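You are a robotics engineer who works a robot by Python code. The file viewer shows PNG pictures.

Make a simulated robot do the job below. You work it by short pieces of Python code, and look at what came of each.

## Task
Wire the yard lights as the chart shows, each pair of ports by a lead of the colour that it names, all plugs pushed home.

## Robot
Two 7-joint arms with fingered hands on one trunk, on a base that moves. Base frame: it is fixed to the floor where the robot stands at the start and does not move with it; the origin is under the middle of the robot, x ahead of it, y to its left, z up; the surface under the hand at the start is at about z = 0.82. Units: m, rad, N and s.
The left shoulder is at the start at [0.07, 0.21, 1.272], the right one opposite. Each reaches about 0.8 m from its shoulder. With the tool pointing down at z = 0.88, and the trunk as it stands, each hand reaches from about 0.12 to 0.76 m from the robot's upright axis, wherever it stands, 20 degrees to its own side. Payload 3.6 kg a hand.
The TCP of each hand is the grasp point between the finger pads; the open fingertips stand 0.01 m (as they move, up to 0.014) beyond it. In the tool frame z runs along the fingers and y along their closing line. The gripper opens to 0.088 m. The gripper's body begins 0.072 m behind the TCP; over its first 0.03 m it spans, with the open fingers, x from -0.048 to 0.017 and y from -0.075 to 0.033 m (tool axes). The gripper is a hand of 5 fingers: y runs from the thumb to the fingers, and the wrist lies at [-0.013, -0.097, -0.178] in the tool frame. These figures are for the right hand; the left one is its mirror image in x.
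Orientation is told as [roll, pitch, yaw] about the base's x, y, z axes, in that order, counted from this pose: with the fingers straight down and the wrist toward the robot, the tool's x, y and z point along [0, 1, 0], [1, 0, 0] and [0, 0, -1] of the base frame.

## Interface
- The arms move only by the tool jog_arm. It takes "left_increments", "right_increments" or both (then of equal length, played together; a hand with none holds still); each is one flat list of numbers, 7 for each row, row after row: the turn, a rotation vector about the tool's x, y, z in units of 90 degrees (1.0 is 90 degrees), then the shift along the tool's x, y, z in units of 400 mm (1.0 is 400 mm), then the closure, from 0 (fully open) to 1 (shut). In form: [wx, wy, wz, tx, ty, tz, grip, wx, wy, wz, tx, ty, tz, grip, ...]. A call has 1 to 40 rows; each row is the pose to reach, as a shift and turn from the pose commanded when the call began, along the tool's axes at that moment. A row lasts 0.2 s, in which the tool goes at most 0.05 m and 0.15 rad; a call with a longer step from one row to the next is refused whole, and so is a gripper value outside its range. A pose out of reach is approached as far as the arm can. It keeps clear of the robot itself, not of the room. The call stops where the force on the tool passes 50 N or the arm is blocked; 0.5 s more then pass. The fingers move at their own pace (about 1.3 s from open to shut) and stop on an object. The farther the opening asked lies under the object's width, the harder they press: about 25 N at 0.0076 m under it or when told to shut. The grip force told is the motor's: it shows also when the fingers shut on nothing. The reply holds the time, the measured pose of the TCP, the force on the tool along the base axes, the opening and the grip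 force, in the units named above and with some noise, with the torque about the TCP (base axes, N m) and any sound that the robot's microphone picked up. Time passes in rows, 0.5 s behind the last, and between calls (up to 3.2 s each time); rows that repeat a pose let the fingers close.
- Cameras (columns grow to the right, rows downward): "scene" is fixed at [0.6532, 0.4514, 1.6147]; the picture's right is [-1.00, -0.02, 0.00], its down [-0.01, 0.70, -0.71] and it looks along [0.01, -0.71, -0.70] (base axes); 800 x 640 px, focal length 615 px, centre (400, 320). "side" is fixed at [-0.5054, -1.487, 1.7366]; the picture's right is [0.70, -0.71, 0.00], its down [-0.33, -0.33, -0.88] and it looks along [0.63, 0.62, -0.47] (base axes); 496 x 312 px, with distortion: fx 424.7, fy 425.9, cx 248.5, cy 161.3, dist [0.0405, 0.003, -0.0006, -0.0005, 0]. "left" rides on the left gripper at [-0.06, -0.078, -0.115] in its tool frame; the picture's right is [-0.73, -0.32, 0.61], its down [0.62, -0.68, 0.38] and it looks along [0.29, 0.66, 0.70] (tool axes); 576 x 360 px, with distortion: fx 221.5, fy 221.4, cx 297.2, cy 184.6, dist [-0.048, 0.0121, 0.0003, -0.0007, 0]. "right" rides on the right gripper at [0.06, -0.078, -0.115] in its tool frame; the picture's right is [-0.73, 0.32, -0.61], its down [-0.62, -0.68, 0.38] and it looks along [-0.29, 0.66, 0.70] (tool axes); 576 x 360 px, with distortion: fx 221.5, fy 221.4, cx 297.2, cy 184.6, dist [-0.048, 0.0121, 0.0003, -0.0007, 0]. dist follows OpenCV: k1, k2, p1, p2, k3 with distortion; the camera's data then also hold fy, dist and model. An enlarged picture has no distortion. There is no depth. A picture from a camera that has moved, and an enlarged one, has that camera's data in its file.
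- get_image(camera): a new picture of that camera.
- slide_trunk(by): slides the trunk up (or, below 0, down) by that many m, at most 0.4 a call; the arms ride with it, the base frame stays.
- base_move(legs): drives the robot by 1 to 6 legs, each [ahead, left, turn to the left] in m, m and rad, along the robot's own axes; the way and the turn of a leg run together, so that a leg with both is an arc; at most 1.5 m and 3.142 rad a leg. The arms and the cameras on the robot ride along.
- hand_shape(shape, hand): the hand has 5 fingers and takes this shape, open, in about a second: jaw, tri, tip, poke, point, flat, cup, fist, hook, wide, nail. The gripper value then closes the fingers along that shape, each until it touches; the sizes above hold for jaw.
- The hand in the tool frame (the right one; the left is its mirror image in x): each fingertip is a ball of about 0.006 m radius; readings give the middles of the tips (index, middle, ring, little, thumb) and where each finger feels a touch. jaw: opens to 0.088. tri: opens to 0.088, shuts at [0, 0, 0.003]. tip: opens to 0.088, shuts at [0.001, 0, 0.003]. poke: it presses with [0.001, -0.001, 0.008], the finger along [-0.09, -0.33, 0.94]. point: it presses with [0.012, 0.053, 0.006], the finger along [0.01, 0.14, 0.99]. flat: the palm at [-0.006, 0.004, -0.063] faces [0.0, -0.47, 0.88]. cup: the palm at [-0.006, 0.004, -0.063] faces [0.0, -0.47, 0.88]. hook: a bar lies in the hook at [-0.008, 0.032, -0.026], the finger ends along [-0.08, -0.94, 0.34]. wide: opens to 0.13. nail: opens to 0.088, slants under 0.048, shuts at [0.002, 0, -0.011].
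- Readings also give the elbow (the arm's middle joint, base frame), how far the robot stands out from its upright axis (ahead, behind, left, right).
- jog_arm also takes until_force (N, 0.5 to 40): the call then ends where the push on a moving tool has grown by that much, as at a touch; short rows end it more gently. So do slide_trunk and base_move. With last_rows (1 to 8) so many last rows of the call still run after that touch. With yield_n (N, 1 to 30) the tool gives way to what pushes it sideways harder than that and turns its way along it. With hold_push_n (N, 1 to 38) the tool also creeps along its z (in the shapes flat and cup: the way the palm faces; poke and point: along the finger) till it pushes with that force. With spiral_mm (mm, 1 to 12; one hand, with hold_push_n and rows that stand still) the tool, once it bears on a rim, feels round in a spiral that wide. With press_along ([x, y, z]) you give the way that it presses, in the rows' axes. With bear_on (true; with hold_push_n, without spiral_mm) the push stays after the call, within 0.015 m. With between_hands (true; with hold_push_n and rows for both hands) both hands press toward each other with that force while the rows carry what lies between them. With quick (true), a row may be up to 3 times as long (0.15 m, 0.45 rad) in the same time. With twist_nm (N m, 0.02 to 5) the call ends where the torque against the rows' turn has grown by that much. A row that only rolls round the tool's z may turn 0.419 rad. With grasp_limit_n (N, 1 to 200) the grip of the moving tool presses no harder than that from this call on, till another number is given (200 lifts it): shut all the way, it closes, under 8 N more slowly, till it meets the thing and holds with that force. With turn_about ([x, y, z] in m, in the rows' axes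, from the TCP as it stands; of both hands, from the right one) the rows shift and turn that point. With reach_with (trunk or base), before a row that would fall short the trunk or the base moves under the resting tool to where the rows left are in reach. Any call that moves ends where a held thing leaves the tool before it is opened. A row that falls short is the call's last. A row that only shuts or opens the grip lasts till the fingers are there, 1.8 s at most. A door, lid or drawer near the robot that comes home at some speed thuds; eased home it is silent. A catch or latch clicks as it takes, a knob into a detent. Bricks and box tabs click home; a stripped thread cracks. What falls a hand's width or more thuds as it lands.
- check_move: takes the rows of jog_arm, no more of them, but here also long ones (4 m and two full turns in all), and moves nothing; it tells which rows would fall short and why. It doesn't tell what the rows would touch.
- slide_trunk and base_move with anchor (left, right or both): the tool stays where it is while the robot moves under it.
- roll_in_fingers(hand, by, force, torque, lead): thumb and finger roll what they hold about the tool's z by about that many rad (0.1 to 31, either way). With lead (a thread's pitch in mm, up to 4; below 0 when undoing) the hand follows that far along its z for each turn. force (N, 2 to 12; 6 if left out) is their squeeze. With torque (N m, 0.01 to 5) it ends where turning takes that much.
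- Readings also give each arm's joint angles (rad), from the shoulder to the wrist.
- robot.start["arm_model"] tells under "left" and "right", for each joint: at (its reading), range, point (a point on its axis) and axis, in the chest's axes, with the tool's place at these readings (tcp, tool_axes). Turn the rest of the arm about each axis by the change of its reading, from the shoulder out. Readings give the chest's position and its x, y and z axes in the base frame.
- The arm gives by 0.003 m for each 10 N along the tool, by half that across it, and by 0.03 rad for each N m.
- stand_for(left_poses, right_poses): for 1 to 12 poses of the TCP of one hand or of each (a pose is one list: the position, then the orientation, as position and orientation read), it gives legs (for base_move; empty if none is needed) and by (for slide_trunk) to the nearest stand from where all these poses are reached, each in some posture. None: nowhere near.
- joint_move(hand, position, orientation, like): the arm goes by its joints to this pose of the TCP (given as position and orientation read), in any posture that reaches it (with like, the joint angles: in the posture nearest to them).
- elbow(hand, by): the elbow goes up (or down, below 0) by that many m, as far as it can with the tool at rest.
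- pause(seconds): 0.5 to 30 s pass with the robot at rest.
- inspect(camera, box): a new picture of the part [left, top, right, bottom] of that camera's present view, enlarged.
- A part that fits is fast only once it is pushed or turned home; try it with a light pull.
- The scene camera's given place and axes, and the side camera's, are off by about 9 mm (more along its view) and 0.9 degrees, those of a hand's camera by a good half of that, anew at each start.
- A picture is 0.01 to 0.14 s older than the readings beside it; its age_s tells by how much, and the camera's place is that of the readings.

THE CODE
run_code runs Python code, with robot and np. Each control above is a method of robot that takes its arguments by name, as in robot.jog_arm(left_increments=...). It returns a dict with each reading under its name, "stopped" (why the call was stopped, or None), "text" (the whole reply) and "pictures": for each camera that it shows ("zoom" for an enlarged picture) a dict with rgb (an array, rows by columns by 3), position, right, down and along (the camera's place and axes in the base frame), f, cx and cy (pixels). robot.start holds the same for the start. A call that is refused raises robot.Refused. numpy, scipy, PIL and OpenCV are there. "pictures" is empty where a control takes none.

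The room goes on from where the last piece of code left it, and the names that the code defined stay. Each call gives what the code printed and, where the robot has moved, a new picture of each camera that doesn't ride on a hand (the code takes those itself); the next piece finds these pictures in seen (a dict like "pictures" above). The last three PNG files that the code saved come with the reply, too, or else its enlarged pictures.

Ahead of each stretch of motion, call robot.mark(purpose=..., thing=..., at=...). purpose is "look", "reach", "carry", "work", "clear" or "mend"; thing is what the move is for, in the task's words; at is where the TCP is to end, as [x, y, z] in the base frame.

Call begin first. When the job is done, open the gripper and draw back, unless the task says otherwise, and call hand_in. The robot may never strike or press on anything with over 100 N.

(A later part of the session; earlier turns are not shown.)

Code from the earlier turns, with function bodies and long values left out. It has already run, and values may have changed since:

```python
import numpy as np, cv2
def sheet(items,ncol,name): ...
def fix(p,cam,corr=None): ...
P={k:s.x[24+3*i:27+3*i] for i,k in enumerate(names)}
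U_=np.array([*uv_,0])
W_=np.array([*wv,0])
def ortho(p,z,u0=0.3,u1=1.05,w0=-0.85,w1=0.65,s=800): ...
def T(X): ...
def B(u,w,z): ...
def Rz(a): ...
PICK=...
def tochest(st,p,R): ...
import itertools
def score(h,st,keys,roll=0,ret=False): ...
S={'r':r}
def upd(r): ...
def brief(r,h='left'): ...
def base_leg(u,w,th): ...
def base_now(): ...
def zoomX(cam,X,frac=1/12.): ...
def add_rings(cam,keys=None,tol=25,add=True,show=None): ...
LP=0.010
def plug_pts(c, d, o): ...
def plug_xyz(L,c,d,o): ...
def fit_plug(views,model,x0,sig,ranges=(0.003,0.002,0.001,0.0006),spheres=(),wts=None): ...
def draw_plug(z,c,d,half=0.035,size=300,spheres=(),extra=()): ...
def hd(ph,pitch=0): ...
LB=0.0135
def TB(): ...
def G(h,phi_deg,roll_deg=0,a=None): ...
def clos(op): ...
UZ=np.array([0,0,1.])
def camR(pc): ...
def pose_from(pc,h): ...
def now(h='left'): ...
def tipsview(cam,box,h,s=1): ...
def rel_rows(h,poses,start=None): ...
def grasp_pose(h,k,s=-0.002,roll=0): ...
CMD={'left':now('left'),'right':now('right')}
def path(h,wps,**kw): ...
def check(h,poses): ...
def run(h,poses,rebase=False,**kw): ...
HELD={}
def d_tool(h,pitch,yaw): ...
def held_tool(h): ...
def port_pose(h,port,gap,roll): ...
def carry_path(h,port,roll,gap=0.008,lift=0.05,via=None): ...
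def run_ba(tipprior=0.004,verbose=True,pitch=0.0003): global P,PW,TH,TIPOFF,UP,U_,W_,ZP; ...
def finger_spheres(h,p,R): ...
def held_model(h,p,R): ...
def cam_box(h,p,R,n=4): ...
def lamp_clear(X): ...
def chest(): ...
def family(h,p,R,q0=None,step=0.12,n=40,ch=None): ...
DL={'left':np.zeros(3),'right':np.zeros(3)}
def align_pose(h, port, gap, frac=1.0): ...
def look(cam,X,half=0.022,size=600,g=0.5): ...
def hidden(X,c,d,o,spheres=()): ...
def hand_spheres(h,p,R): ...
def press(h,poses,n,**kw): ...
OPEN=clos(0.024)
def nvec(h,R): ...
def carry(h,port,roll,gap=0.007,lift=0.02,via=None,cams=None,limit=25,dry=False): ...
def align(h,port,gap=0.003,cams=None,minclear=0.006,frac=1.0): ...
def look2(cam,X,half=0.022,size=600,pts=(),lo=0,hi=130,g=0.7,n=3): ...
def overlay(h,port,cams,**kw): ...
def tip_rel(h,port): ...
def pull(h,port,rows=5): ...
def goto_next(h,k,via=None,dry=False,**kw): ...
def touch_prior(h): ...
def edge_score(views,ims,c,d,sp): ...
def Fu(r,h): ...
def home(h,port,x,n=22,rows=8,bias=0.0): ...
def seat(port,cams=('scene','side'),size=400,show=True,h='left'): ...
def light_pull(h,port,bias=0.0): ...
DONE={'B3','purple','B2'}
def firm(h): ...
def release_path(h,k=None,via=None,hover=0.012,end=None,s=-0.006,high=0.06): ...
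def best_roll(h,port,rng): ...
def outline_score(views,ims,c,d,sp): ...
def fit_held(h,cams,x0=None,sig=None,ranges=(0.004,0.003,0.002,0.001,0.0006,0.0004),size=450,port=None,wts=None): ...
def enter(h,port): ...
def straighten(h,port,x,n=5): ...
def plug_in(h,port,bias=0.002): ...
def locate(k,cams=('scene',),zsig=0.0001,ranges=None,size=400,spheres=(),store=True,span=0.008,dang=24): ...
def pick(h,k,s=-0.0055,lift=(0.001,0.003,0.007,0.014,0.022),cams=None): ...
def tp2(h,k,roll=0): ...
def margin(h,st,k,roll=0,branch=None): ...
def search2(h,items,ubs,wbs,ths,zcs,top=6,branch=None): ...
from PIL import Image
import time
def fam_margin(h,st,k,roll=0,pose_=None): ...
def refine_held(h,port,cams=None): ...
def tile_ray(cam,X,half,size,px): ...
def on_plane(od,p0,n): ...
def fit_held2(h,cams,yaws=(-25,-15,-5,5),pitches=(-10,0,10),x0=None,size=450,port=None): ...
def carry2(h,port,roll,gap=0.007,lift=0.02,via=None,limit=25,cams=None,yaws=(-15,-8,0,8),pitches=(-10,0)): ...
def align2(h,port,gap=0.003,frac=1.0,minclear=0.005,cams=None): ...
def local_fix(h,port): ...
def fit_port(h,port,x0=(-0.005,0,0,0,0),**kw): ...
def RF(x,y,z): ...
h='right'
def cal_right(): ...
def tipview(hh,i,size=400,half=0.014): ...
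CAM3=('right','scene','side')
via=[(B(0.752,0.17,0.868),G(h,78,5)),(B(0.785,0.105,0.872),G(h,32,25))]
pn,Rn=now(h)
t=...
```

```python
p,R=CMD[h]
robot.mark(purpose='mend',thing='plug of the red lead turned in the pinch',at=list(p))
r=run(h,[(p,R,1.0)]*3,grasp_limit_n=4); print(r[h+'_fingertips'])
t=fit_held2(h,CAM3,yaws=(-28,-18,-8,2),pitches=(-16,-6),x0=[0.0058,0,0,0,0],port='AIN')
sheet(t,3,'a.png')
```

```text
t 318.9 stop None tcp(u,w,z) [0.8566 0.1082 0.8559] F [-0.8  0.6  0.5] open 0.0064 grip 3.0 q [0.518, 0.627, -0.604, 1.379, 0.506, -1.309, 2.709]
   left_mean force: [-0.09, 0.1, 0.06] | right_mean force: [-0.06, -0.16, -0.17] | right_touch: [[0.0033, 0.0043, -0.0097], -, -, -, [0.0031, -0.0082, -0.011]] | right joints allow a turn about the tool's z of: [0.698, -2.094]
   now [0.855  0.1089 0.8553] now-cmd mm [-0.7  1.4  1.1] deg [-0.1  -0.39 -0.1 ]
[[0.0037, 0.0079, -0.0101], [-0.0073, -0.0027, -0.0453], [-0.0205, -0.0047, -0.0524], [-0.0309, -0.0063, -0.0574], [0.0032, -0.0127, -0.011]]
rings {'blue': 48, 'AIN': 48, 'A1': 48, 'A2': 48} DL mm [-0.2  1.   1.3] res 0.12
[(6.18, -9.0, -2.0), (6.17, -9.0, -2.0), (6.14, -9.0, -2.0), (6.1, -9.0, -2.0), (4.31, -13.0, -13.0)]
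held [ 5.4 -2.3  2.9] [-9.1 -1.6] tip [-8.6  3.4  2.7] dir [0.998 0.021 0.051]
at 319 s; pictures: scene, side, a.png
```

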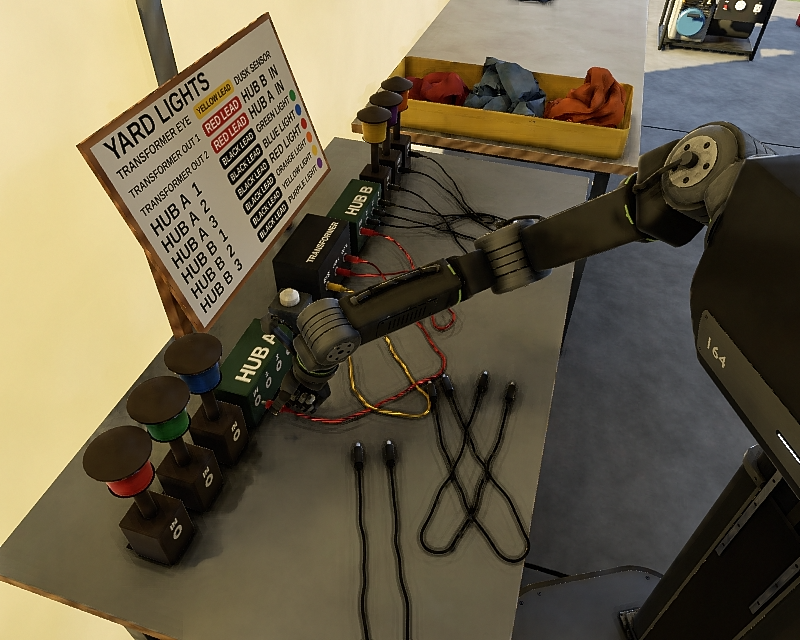

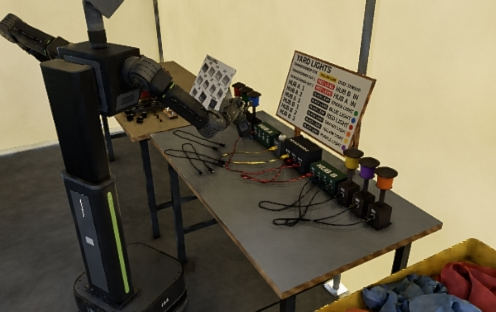

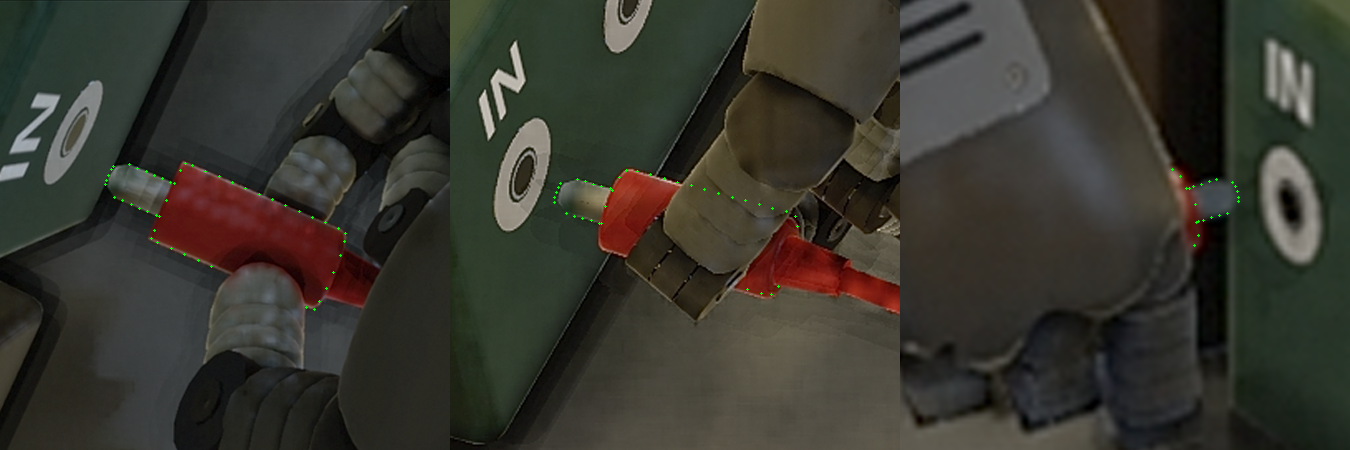

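```python
def enter2(h,port,limit=8):
    t,d=tip_rel(h,port); p,R=CMD[h]; corr=-t[1]*W_-t[2]*UZ; gap=-t[0]+0.0004; tilt=np.hypot(d[1],d[2])
    straight=(0.9 if tilt>0.1 else 0.6)*(LB+LP+HELD[h][0])*(d[1]*W_+d[2]*UZ)
    if tilt>0.1:
        deps=[(x,0) for x in np.arange(-gap+0.0005,0.0025,0.0025)]+[(0.0035,0),(0.0045,0.15),(0.005,0.45),(0.0055,0.75),(0.0062,1),(0.0075,1),(0.009,1)]
    else:
        deps=[(x,np.clip((x-0.003)/0.004,0,1)) for x in np.arange(-gap+0.0005,0.0105,0.0025)]
    ps=[(p+corr+(dep+gap)*U_+straight*f+0.001*UZ*np.clip((dep+gap)/0.01,0,1),R,1.0) for dep,f in deps]
    robot.mark(purpose='work',thing='push the plug into '+port,at=list(p+corr+(gap+LP)*U_))
    r=run(h,ps+[ps[-1]],until_force=3.5,rebase=True,grasp_limit_n=limit)
    return fit_port(h,port,x0=(-0.006,0,0,0,0),sig=(0.003,0.002,0.002,0.1,0.1),ranges=(0.002,0.0015,0.001,0.0006,0.0004))
robot.mark(purpose='carry',thing='plug to the port HUB A IN',at=list(P['AIN']-0.03*U_))
t=align2(h,'AIN',frac=0.8,cams=CAM3); sheet(t,3,'b.png')
tp,d=tip_rel(h,'AIN')
if np.hypot(tp[1],tp[2])<0.002 and np.hypot(d[1],d[2])<0.1:
    x,tiles=enter2(h,'AIN',limit=7); S['x']=x; print(S['r'][h+'_fingertips'][0]); sheet(tiles,2,'a.png')
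```

```text
frac 0.8 clear 45 4
t 319.8 stop None tcp(u,w,z) [0.8601 0.1055 0.854 ] F [-0.1 -0.2 -0.5] open 0.0064 grip 2.8 q [0.545, 0.614, -0.595, 1.328, 0.541, -1.323, 2.677]
   left_mean force: [0.08, -0.04, 0.02] | right_mean force: [0.22, -0.08, -0.56] | right_touch: [[0.0015, 0.0039, -0.01], -, -, -, [0.0031, -0.0081, -0.0108]] | right joints allow a turn about the tool's z of: [0.873, -1.92]
   now [0.8602 0.1075 0.8532] now-cmd mm [-0.7  2.9  0.6] deg [ 0.1  -0.44  0.22]
rings {'blue': 48, 'AIN': 48, 'A1': 48, 'A2': 48} DL mm [-0.5  0.5  1.8] res 0.12
[(5.33, -10.0, -3.0), (5.33, -10.0, -3.0), (5.29, -10.0, -3.0), (5.29, -10.0, -3.0), (5.28, -9.0, -3.0)]
held [ 6.1 -1.7  2. ] [-10.3  -3.5] tip [-2.8  1.6  0. ] dir [0.999 0.021 0.047]
t 321.9 stop None tcp(u,w,z) [0.8713 0.1041 0.8569] F [-1.7  0.4 -0.5] open 0.0067 grip 7.0 q [0.578, 0.602, -0.592, 1.265, 0.548, -1.307, 2.642]
   right_touch: [[0.0045, 0.0043, -0.0078], -, -, -, [0.0029, -0.0083, -0.01]] | right joints allow a turn about the tool's z of: [1.047, -1.92]
   now [0.873  0.105  0.8557] now-cmd mm [-0.9  1.7  1.3] deg [ 0.01 -0.63  0.19]
rings {'blue': 48, 'AIN': 22, 'A1': 48, 'A2': 48} DL mm [-1.   0.6  0.8] res 0.08
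scan -7.3 gap,w,z mm [-7.25 -0.2   0.41] yaw,pitch [ 3.8 -1.4] body centre rel mm [-20.7  -1.6   0.9]
[0.0029, 0.0071, -0.0106]
at 322 s; pictures: scene, side, b.png, a.png
```

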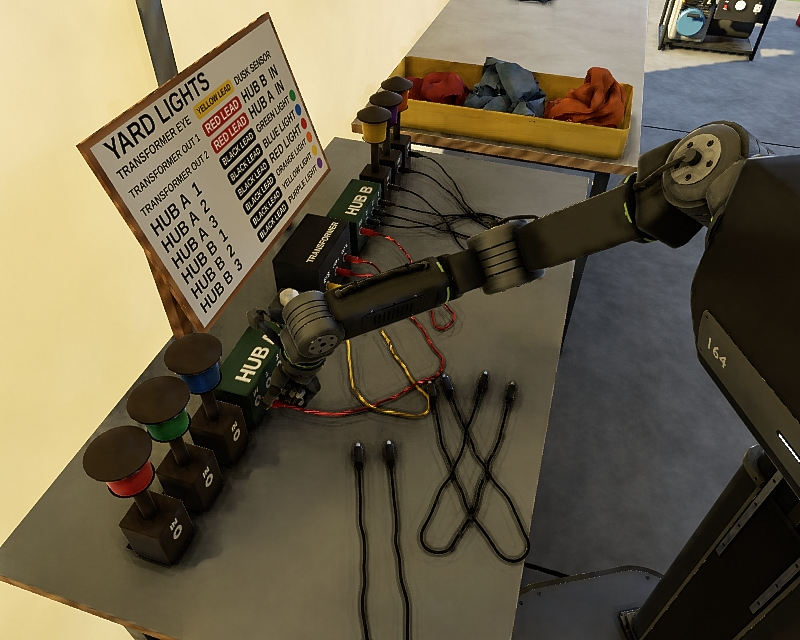

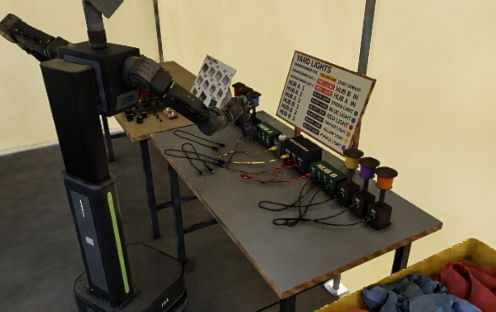

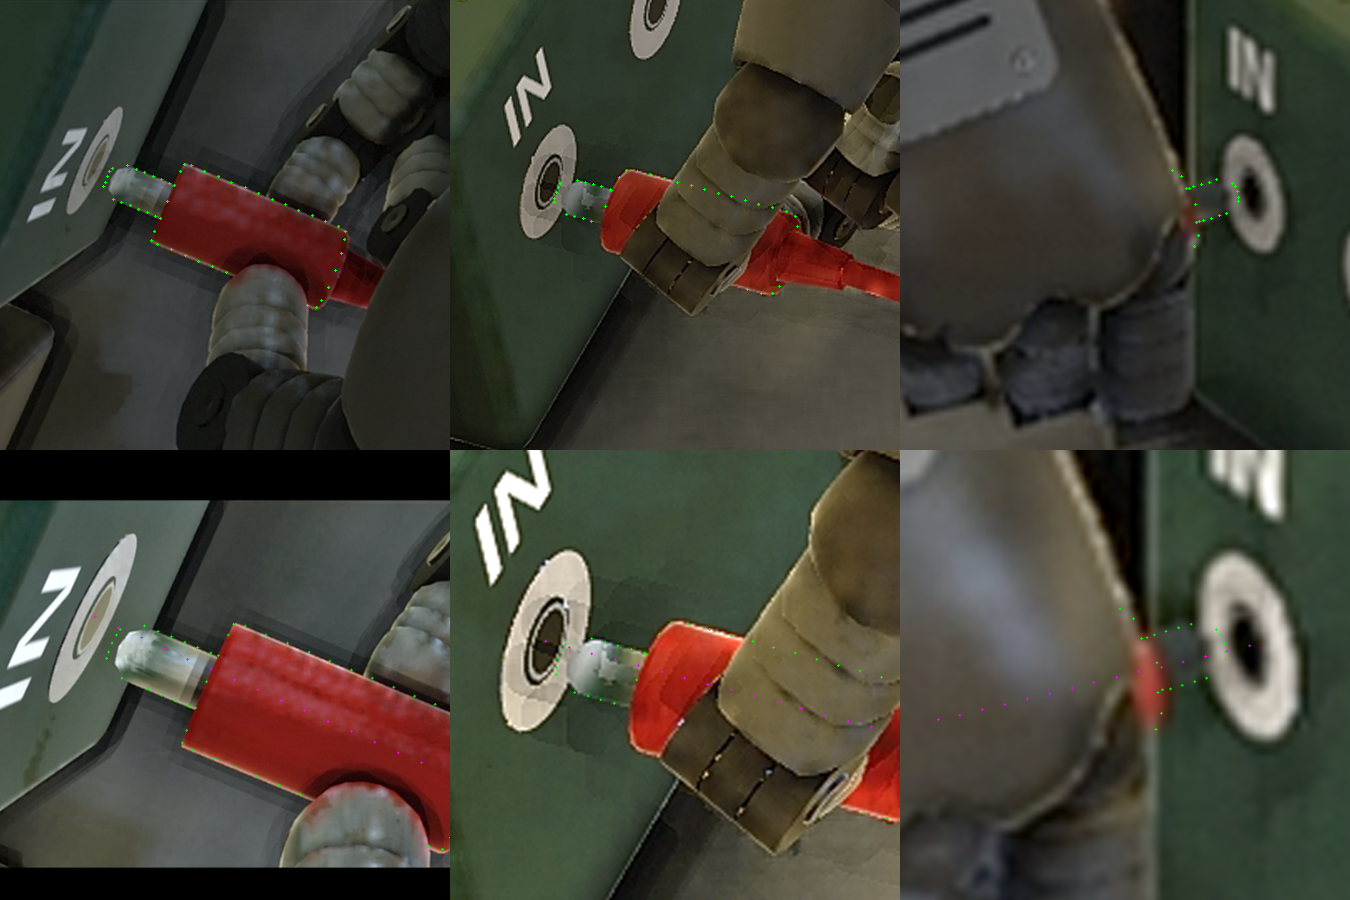

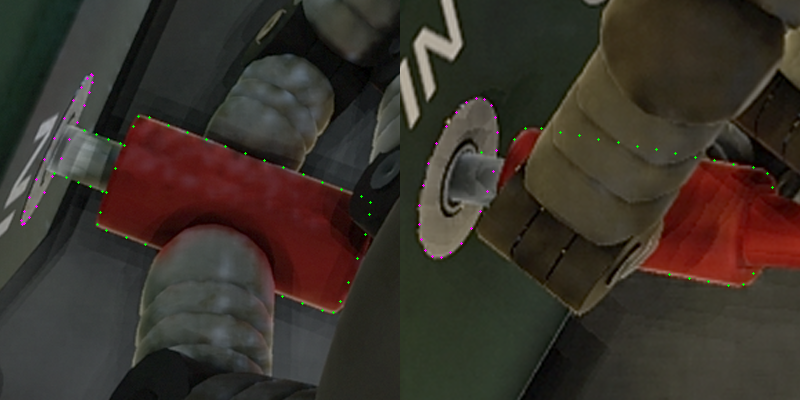

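```python
x=S['x']; L=LB-x[0]+0.001; corr=0.9*((L*np.tan(x[3])-x[1])*W_+(L*np.tan(x[4])-x[2])*UZ); p,R=CMD[h]; print(T(corr))
robot.mark(purpose='work',thing='push the plug into HUB A IN',at=list(p+corr+0.002*U_))
r=press(h,[(p+corr*f,R,1.0) for f in (0.5,1,1,1,1)],4,grasp_limit_n=25); print(r[h+'_fingertips'])
x,tiles=fit_port(h,'AIN',x0=(-0.006,0,0,0,0)); S['x']=x; sheet(tiles,2,'a.png')
```

```text
[-5.10036247e-20  1.49038895e-03 -8.47788680e-04]
t 323.1 stop None tcp(u,w,z) [0.8736 0.1061 0.8551] F [-2.9 -0.  -1.7] open 0.0034 grip 24.7 q [0.581, 0.597, -0.593, 1.257, 0.546, -1.306, 2.641]
   left_mean force: [0.05, -0.09, 0.08] | right_mean force: [-2.64, 0.0, -2.01] | right_touch: [[0.0049, 0.0048, -0.0087], -, -, -, [0.0035, -0.0075, -0.0086]] | right joints allow a turn about the tool's z of: [1.571, -1.92]
   now [0.8722 0.1061 0.8552] now-cmd mm [-0.8 -0.4  0.4] deg [0.09 0.17 0.03]
[[0.0035, 0.0075, -0.0101], [-0.0087, -0.0015, -0.0489], [-0.0211, -0.0048, -0.0559], [-0.0315, -0.0053, -0.0591], [0.0009, -0.0097, -0.0121]]
rings {'blue': 48, 'AIN': 22, 'A1': 48, 'A2': 48} DL mm [0.5 0.8 0.3] res 0.14
scan -6.9 gap,w,z mm [-6.91 -0.19  0.14] yaw,pitch [3.6 1.3] body centre rel mm [-20.4  -1.5  -0.3]
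at 323 s; pictures: scene, side, a.png
```

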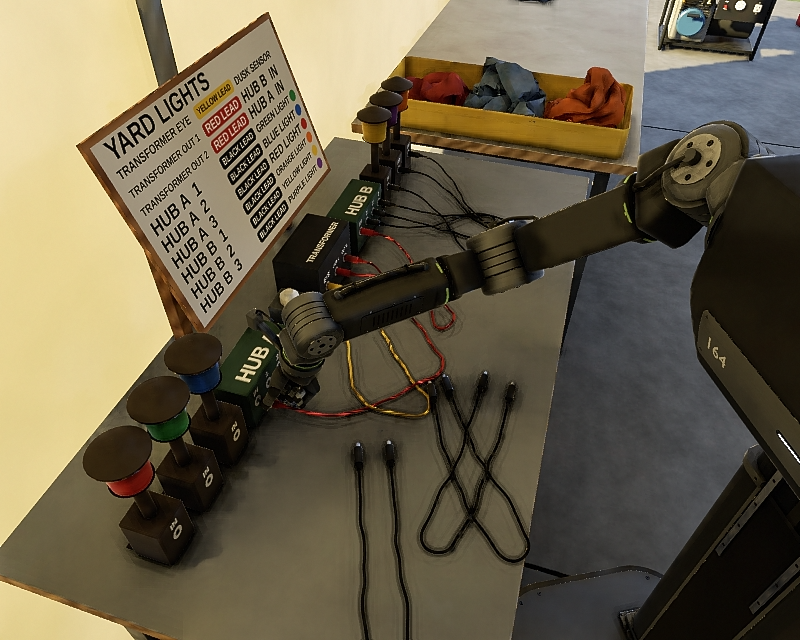

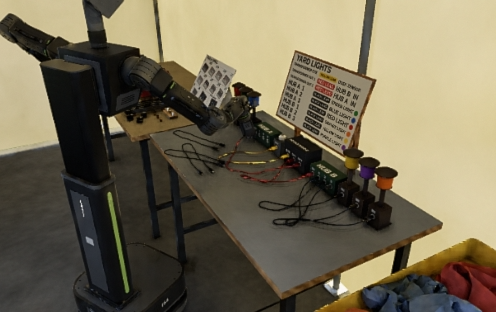

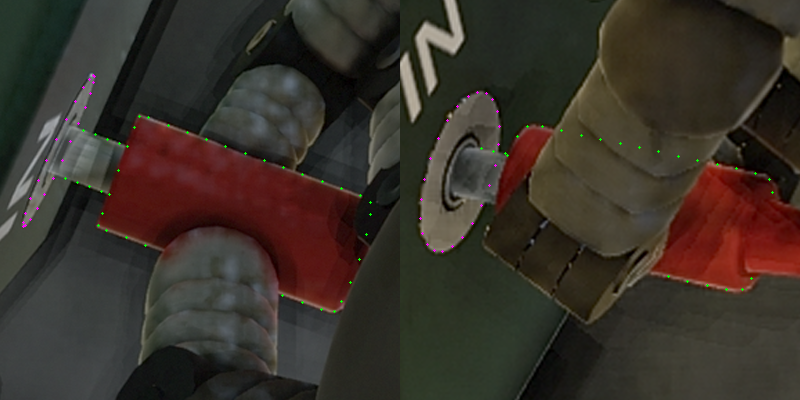

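```python
ok,t2=home(h,'AIN',S['x'],n=20,rows=8,bias=0.0015); print(ok)
if ok: DONE.add('AIN')
sheet(t2,2,'a.png')
```

```text
t 325.2 stop None tcp(u,w,z) [0.8819 0.1067 0.8544] F [-11.7  -2.2  -4.1] open 0.0031 grip 24.9 q [0.614, 0.574, -0.595, 1.192, 0.546, -1.292, 2.613]
   left_mean force: [0.06, 0.16, 0.01] | right_mean force: [-10.76, 0.4, -4.69] | right_touch: [[0.0033, 0.0067, -0.0104], -, -, -, [0.0008, -0.0055, -0.0105]] | right joints allow a turn about the tool's z of: [1.222, -1.745] | heard: snap
   now [0.8804 0.1081 0.8539] now-cmd mm [ 8.2 -0.3 -2.6] deg [-0.16  0.12 -0.09]
face edge-on, DL kept [0.5 0.8 0.3]
scan -0.4 gap,w,z mm [-0.46  0.17 -0.23] yaw,pitch [1.8 2.1] body centre rel mm [-13.9  -0.3  -0.8]
t 326.1 stop None tcp(u,w,z) [0.8798 0.1081 0.8547] F [-2.8 -0.8 -2. ] open 0.0034 grip 25.0 q [0.604, 0.578, -0.592, 1.213, 0.543, -1.299, 2.621]
   right_touch: [[0.0032, 0.0047, -0.0096], -, -, -, [0.0021, -0.0075, -0.0108]] | right joints allow a turn about the tool's z of: [1.222, -1.92]
   now [0.8795 0.1089 0.8535] now-cmd mm [4.7 1.4 0.8] deg [ 0.04 -0.04 -0.17]
t 327.4 stop None tcp(u,w,z) [0.8779 0.1068 0.8555] F [ 0.5 -1.5 -0.5] open 0.0041 grip 11.4 q [0.599, 0.581, -0.592, 1.222, 0.543, -1.302, 2.625]
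   right_touch: [[0.0041, 0.0048, -0.0097], -, -, -, [0.0031, -0.0074, -0.0103]] | right joints allow a turn about the tool's z of: [1.396, -1.92]
   now [0.879  0.1079 0.8537] now-cmd mm [ 1.6 -1.   0.2] deg [-0.02 -0.04  0.1 ]
face edge-on, DL kept [0.5 0.8 0.3]
scan 0.0 gap,w,z mm [ 0.58  0.3  -0.36] yaw,pitch [-0.4  0.3] body centre rel mm [-12.9   0.4  -0.4]
True
at 327 s; pictures: scene, side, a.png
```

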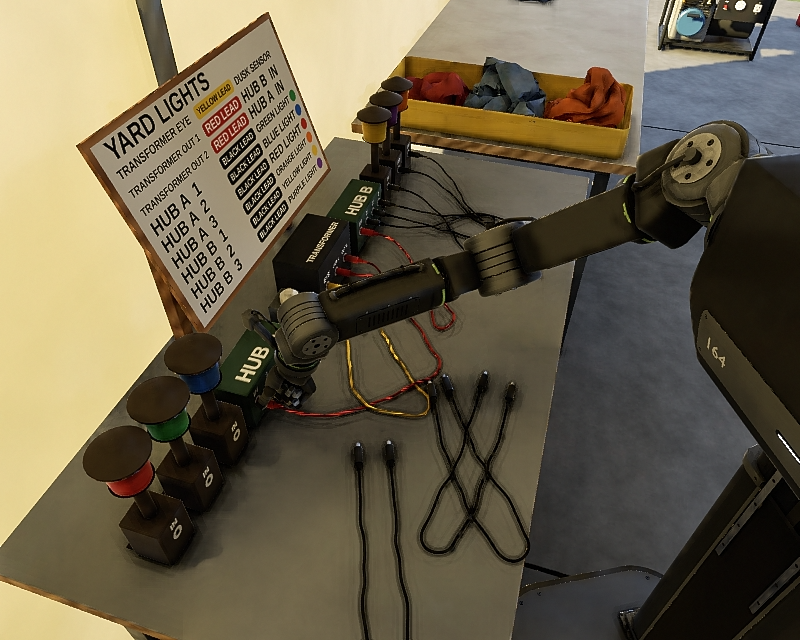

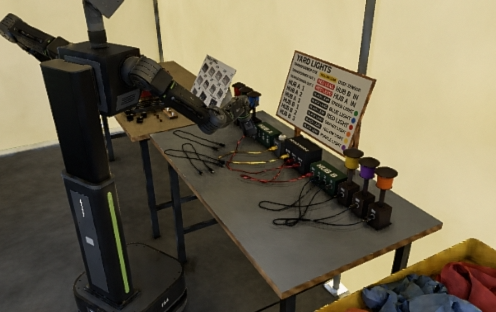

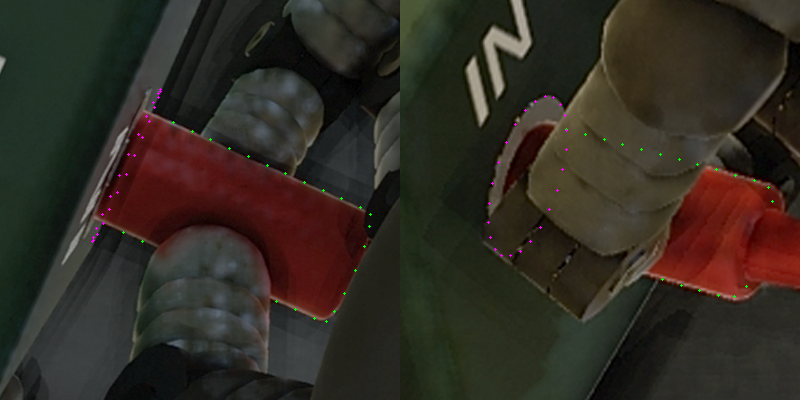

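```python
pic=robot.get_image(camera='scene')['pictures']['scene']
Image.fromarray(ortho(fix(pic,'scene'),0.826,0.42,0.92,-0.30,0.42,1700)).save('b.png')
X=B(0.63,-0.03,0.8275)
sheet([look2('scene',X,half=0.06,size=700,hi=150),look2('side',X,half=0.08,size=700,hi=150)],2,'a.png')
```

```text
at 327 s; pictures: b.png, a.png
```

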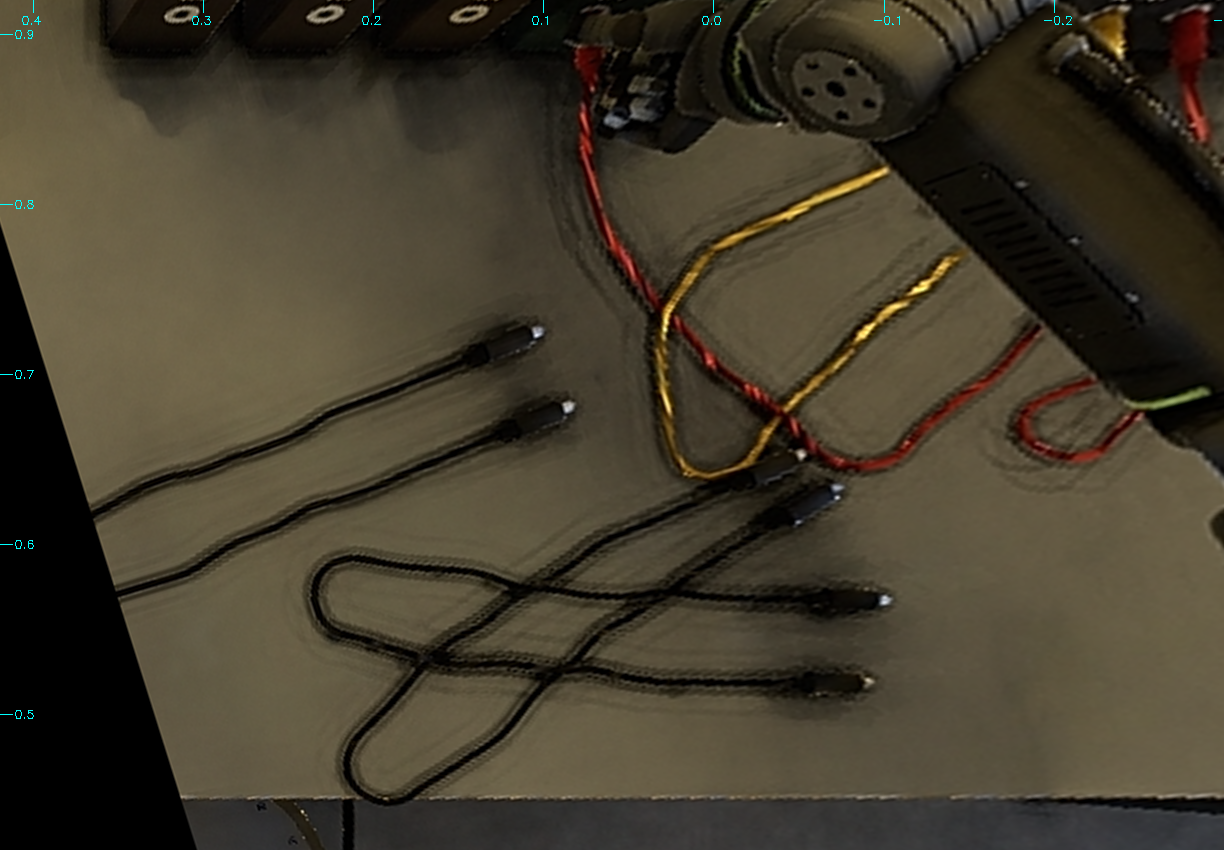

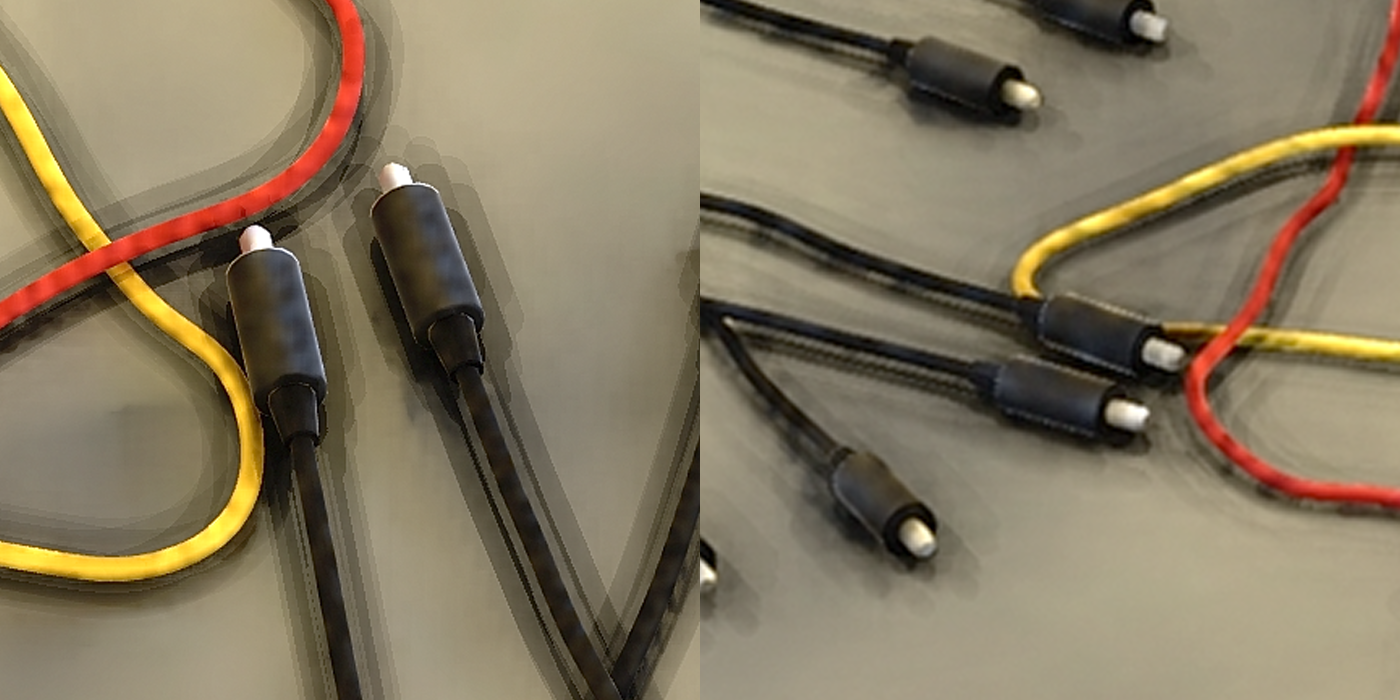

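```python
HELD['left']=np.array([0.004,-0.002,0.002,np.radians(-7),np.radians(-1)])
for k in ('red','green','blue','A1'): print(k,end=' '); best_roll('left',k,[10,5,0,-5,-10,-15,-20,-25,-30,-35,-40,-46,-50])
PICK['K2a']=(0.645,-0.033,-65,0.8275); PICK['K2b']=(0.622,-0.052,-60,0.8275)
t=[]
for k in ('K1a','K1b','K2a','K2b','K3a','K3b'): t+=locate(k,('scene',),dang=12,span=0.004,size=300)
sheet(t,6,'a.png')
```

```text
red {10: 3.0, 5: -1.0, 0: -1.0, -5: -2.0, -10: 2.0, -15: 0.0, -20: 4.0, -25: -1.0, -30: -2.0, -35: -1.0, -40: 1.0, -46: 5.0, -50: 12.0}
green {10: 3.0, 5: -1.0, 0: -1.0, -5: -2.0, -10: 2.0, -15: -0.0, -20: 4.0, -25: -1.0, -30: -2.0, -35: -1.0, -40: 1.0, -46: 5.0, -50: -2.0}
blue {10: 71.0, 5: 62.0, 0: 52.0, -5: 41.0, -10: 29.0, -15: 16.0, -20: 4.0, -25: -1.0, -30: -2.0, -35: -1.0, -40: 1.0, -46: 5.0, -50: -2.0}
A1 {10: 169.0, 5: 158.0, 0: 145.0, -5: 133.0, -10: 121.0, -15: 108.0, -20: 96.0, -25: 84.0, -30: 72.0, -35: 60.0, -40: 47.0, -46: 31.0, -50: 20.0}
K1a ('scene',) [0.7162 0.1249 0.8275] -66.9 score 1.79
K1b ('scene',) [0.672  0.107  0.8275] -67.8 score 1.95
K2a ('scene',) [ 0.643  -0.0293  0.8275] -65.4 score 1.96
K2b ('scene',) [ 0.6217 -0.0516  0.8275] -59.9 score 1.98
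K3a ('scene',) [ 0.5664 -0.0763  0.8275] -90.9 score 1.93
K3b ('scene',) [ 0.5176 -0.0668  0.8275] -90.3 score 1.92
at 327 s; pictures: a.png
```

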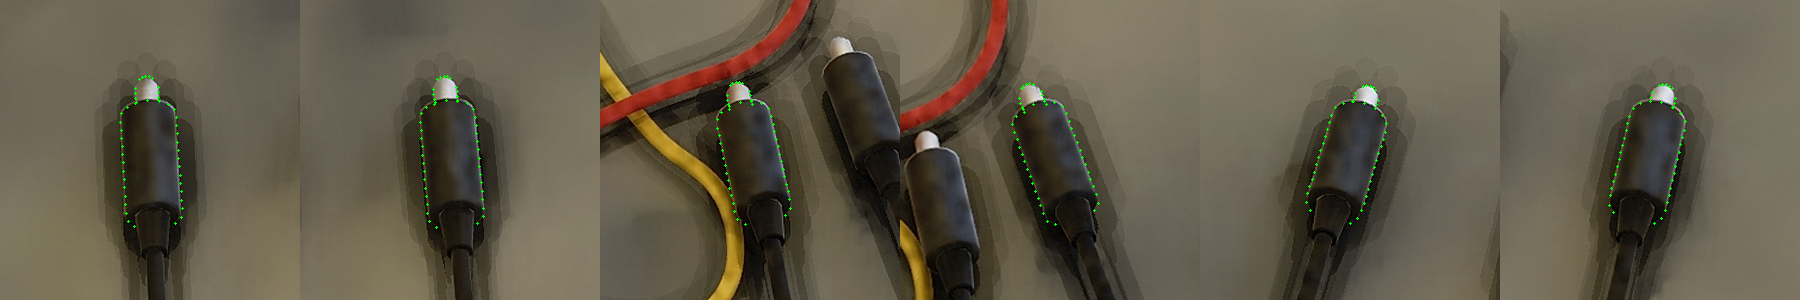

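```python
def fam_margin2(h,st,k,roll=0,pose_=None,branch=True):
    p,R=pose_ or tp2(h,k,roll); ub,wb,th,zc=st
    f=family(h,p,R,ch=(np.array([ub,wb,zc]),Rz(np.radians(th))),n=18)
    f=[x for x in f if (x[0][5]<0 and x[0][2]<0.9) or not branch]
    if not f: return -1,None
    sc=lambda x:min(x[1],(x[0][3]-0.5)*0.6)
    b=max(f,key=sc); return round(float(sc(b)),2),b[0].round(2)
t0=time.time(); out=[]
for st in itertools.product([0.16,0.19,0.22],[-0.25,-0.18,-0.11],[-20,-30,-40],[1.2783,1.33]):
    o={}
    for k,ro in [('A3',2),('red',-50),('green',-20),('A1',2),('K1a',0),('K3b',0)]:
        o[k]=fam_margin2('left',st,k,ro,branch=k in P)[0]
        if o[k]<0.02: break
    out.append((min(o.values()),st,o))
for m_,st,o in sorted(out,key=lambda a:-a[0])[:12]: print(m_,st,o)
print(time.time()-t0)
for k,ro in [('yellow',-20),('purple',-20),('orange',0),('B3',0),('B3',-20)]: print(k,ro,fam_margin2('left',(0.19,-0.6175,-25,1.2783),k,ro))
```

```text
0.13 (0.22, -0.11, -30, 1.2783) {'A3': 0.15, 'red': 0.13, 'green': 0.44, 'A1': 0.22, 'K1a': 0.56, 'K3b': 0.29}
0.1 (0.22, -0.11, -40, 1.2783) {'A3': 0.16, 'red': 0.1, 'green': 0.4, 'A1': 0.22, 'K1a': 0.43, 'K3b': 0.29}
0.08 (0.22, -0.11, -20, 1.2783) {'A3': 0.13, 'red': 0.08, 'green': 0.43, 'A1': 0.2, 'K1a': 0.67, 'K3b': 0.31}
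-0.03 (0.16, -0.18, -20, 1.33) {'A3': -0.03}
-0.18 (0.19, -0.11, -30, 1.2783) {'A3': 0.19, 'red': -0.18}
-1 (0.16, -0.25, -20, 1.2783) {'A3': 0.26, 'red': -1}
-1 (0.16, -0.25, -20, 1.33) {'A3': 0.08, 'red': -1}
-1 (0.16, -0.25, -30, 1.2783) {'A3': 0.38, 'red': -1}
-1 (0.16, -0.25, -30, 1.33) {'A3': 0.25, 'red': -1}
-1 (0.16, -0.25, -40, 1.2783) {'A3': 0.31, 'red': -1}
-1 (0.16, -0.25, -40, 1.33) {'A3': 0.35, 'red': -1}
-1 (0.16, -0.18, -20, 1.2783) {'A3': 0.21, 'red': -1}
7.2332847118377686
yellow -20 (0.18, array([ 0.58, -0.21,  0.57,  1.22, -0.82, -1.23,  1.87]))
purple -20 (0.15, array([ 0.66, -0.25,  0.45,  1.02, -0.9 , -1.25,  2.1 ]))
orange 0 (-1, None)
B3 0 (0.21, array([ 0.57, -0.19,  0.6 ,  1.15, -1.16, -1.16,  1.89]))
B3 -20 (0.2, array([ 0.55, -0.15,  0.67,  1.31, -0.73, -1.21,  1.7 ]))
at 327 s; pictures: none, as the robot has not moved
```

```python
out=[]
for st in itertools.product([0.19,0.22,0.245],[-0.12,-0.08,-0.04],[-25,-35],[1.2783,1.235]):
    o={}
    for k,ro in [('A3',0),('red',-50),('red',-20),('green',-20),('A1',0),('K3b',0),('K3a',0)]:
        o[k,ro]=fam_margin2('left',st,k,ro,branch=k in P)[0]
        if o[k,ro]<0.02: break
    out.append((min(o.values()),st,o))
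for m_,st,o in sorted(out,key=lambda a:-a[0])[:12]: print(m_,st,list(o.values()))
st=sorted(out,key=lambda a:-a[0])[0][1]
for k,ro in [('A3',0),('A3',-8),('A1',0),('red',-50),('red',-20),('green',-20),('blue',0),('blue',-12),('K3b',0),('K2b',0),('K1b',0)]: print(k,ro,*fam_margin2('left',st,k,ro,branch=k in P))
```

```text
0.15 (0.19, -0.04, -35, 1.2783) [0.15, 0.24, 0.44, 0.36, 0.2, 0.32, 0.37]
0.14 (0.19, -0.04, -25, 1.2783) [0.14, 0.21, 0.4, 0.35, 0.19, 0.37, 0.44]
0.13 (0.22, -0.08, -35, 1.2783) [0.13, 0.24, 0.47, 0.39, 0.2, 0.29, 0.32]
0.12 (0.19, -0.08, -35, 1.235) [0.12, 0.22, 0.45, 0.4, 0.19, 0.14, 0.2]
0.12 (0.22, -0.08, -25, 1.2783) [0.12, 0.23, 0.44, 0.38, 0.18, 0.31, 0.36]
0.12 (0.245, -0.12, -25, 1.2783) [0.12, 0.2, 0.45, 0.44, 0.19, 0.29, 0.32]
0.1 (0.19, -0.08, -25, 1.235) [0.1, 0.2, 0.42, 0.4, 0.17, 0.17, 0.25]
0.1 (0.19, -0.08, -35, 1.2783) [0.18, 0.1, 0.38, 0.44, 0.24, 0.3, 0.35]
0.1 (0.19, -0.04, -35, 1.235) [0.1, 0.34, 0.5, 0.31, 0.15, 0.16, 0.22]
0.1 (0.22, -0.12, -25, 1.235) [0.1, 0.2, 0.44, 0.43, 0.17, 0.14, 0.19]
0.1 (0.22, -0.04, -35, 1.2783) [0.1, 0.36, 0.48, 0.33, 0.16, 0.31, 0.34]
0.1 (0.245, -0.08, -35, 1.2783) [0.1, 0.33, 0.47, 0.38, 0.17, 0.29, 0.3]
A3 0 0.15 [ 0.63 -0.25  0.74  1.13 -1.34 -1.2   2.02]
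A3 -8 0.15 [ 0.61 -0.25  0.76  1.23 -1.16 -1.19  1.93]
A1 0 0.2 [ 0.55 -0.2   0.81  1.29 -1.21 -1.13  1.83]
red -50 0.24 [ 0.38  1.43 -1.28  0.91  2.58 -0.48  1.38]
red -20 0.44 [-0.24  1.35 -0.33  1.24  0.87 -0.78  2.56]
green -20 0.36 [-0.13  1.18 -0.23  1.39  0.64 -1.05  2.61]
blue 0 0.27 [ 0.4  -0.01  0.8   1.39 -0.91 -1.15  1.68]
blue -12 0.18 [ 0.37  0.05  0.81  1.45 -0.62 -1.23  1.61]
K3b 0 0.32 [-0.82 -0.05 -0.02  2.19  0.01 -0.54  0.75]
K2b 0 0.43 [-0.54  0.13 -0.14  2.08 -0.59 -0.93  1.74]
K1b 0 0.5 [-0.65  0.11  0.48  2.01  0.37 -0.63  0.82]
at 327 s; pictures: none, as the robot has not moved
```

```python
ppark=RF(0.36,-0.40,1.0); Rpark=G(h,70,0); print(T(ppark))
ok=False
for via in ([(B(0.77,0.06,0.95),G(h,20,25),OPEN)],[(B(0.77,0.06,0.95),G(h,30,20),OPEN)],[(B(0.77,0.0,0.95),G(h,15,35),OPEN)],[]):
    ps=release_path(h,via=via,end=[(ppark,Rpark,0.0)]); c=check(h,ps); cl=min(lamp_clear(cam_box(h,p,R)) for p,R,_ in ps); print(len(ps),c[:200],round(cl,3))
    if c=='every row is in reach' and cl>0.01: ok=True; break
if ok:
    robot.mark(purpose='clear',thing='plug of the red lead in HUB A IN',at=list(ppark))
    r=run(h,ps); DL[h]=np.zeros(3)
    sheet(seat('AIN')+seat('out2')+seat('dusk'),6,'a.png'); print(r['stands out'],r['right_elbow'])
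    print(base_leg(0.195,-0.09,-33))
```

```text
[ 0.69359578 -0.07207745  1.        ]
19 every row is in reach 0.043
t 333.1 stop None tcp(u,w,z) [ 0.694  -0.073   1.0005] F [-0.9 -0.4 -0.5] open 0.0828 grip 0.1 q [0.473, 1.915, -1.278, 2.393, -0.094, -0.663, 2.723]
   right joints allow a turn about the tool's z of: [1.745, -0.524]
   now [ 0.6926 -0.0725  1.0002] now-cmd mm [-1.  -0.4  0.2] deg [-0.02 -0.   -0.12]
AIN gap,w,z mm [-0.49  0.02 -0.34] yaw,pitch [-0.9  2.8]
out2 gap,w,z mm [-0.47  0.15  0.09] yaw,pitch [-0.6 -0.1]
dusk gap,w,z mm [-0.63 -0.05 -0.01] yaw,pitch [0.6 0.9]
[0.407, 0.267, 0.563, 0.575] [0.356, -0.4383, 1.3495]
[0.01679574143274718, -0.21020193308531807, -1.067068073429226]
at 333 s; pictures: scene, side
```

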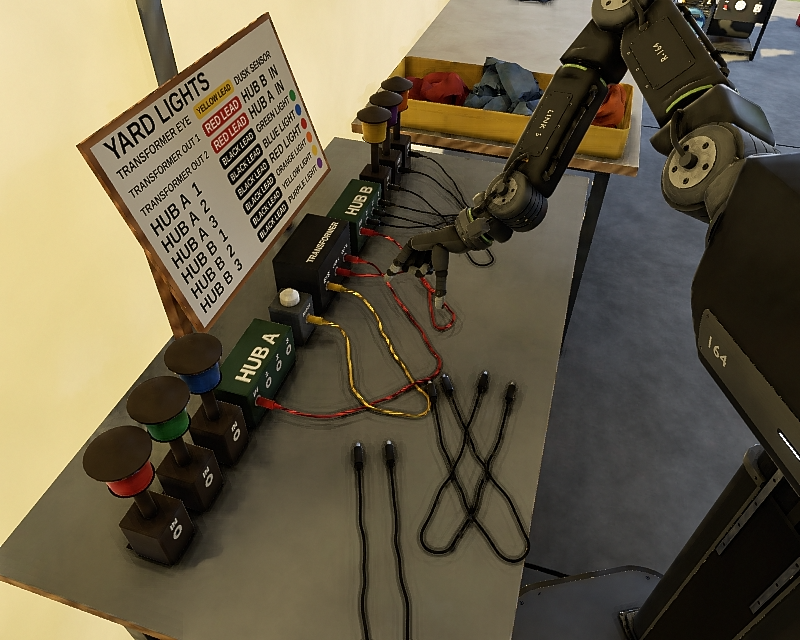

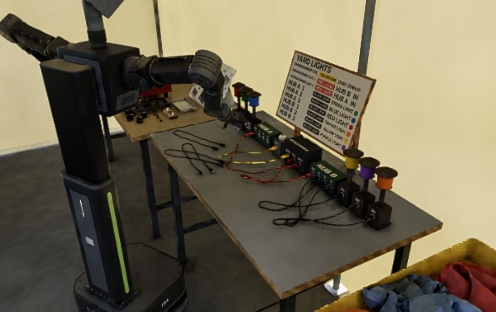

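```python
h='left'
robot.mark(purpose='reach',thing='plug of the black lead',at=list(B(0.672,0.107,0.83)))
r=upd(robot.base_move(legs=[base_leg(0.195,-0.09,-33)])); brief(r,h); print(base_now())
for hh in ('left','right'): CMD[hh]=now(hh)
DL[h]=np.zeros(3); add_rings('left',add=False)
pg,Rg=grasp_pose(h,'K1b',s=-0.006); pg[2]+=0.8288-PICK['K1b'][3]
ps=path(h,[(pg+0.07*UZ,Rg,OPEN),(pg+0.012*UZ,Rg,OPEN)],vp=0.035); ps+=[ps[-1]]
print(len(ps),check(h,ps+[(pg,Rg,OPEN)]))
Image.fromarray(np.asarray(robot.get_image(camera=h)['pictures'][h]['rgb'])).resize((1152,720)).save('b.png')
```

```text
t 336.4 stop None tcp(u,w,z) [0.6977 0.1091 0.9894] F [ 0.3 -0.1 -0.3] open 0.0244 grip 0.0 q [0.494, 2.005, -1.468, 2.386, -0.332, -0.668, 2.985]
(array([ 0.1871, -0.09  ]), -32.31)
left {'blue': [-0.1, 0.3], 'A1': [-0.8, 0.4], 'A2': [-1.1, 0.4], 'A3': [-1.4, 0.4]}
7 left hand would fall short: row 4, 5, 6, 7, 8 (row 4: joint 3, 7 at its end (1 is at the shoulder); short by 0.005 m and 0.0 rad; another posture of the arm reaches the last pose; with reach_with the robot looks for a place from which the rows are in reach)
left fingertips at the last pose, as now bent (base frame): [[0.692, -0.079, 0.829], [0.669, -0.058, 0.848], [0.665, -0.043, 0.846], [0.662, -0.032, 0.845], [0.655, -0.082, 0.829]]
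at 336 s; pictures: scene, side, b.png
```

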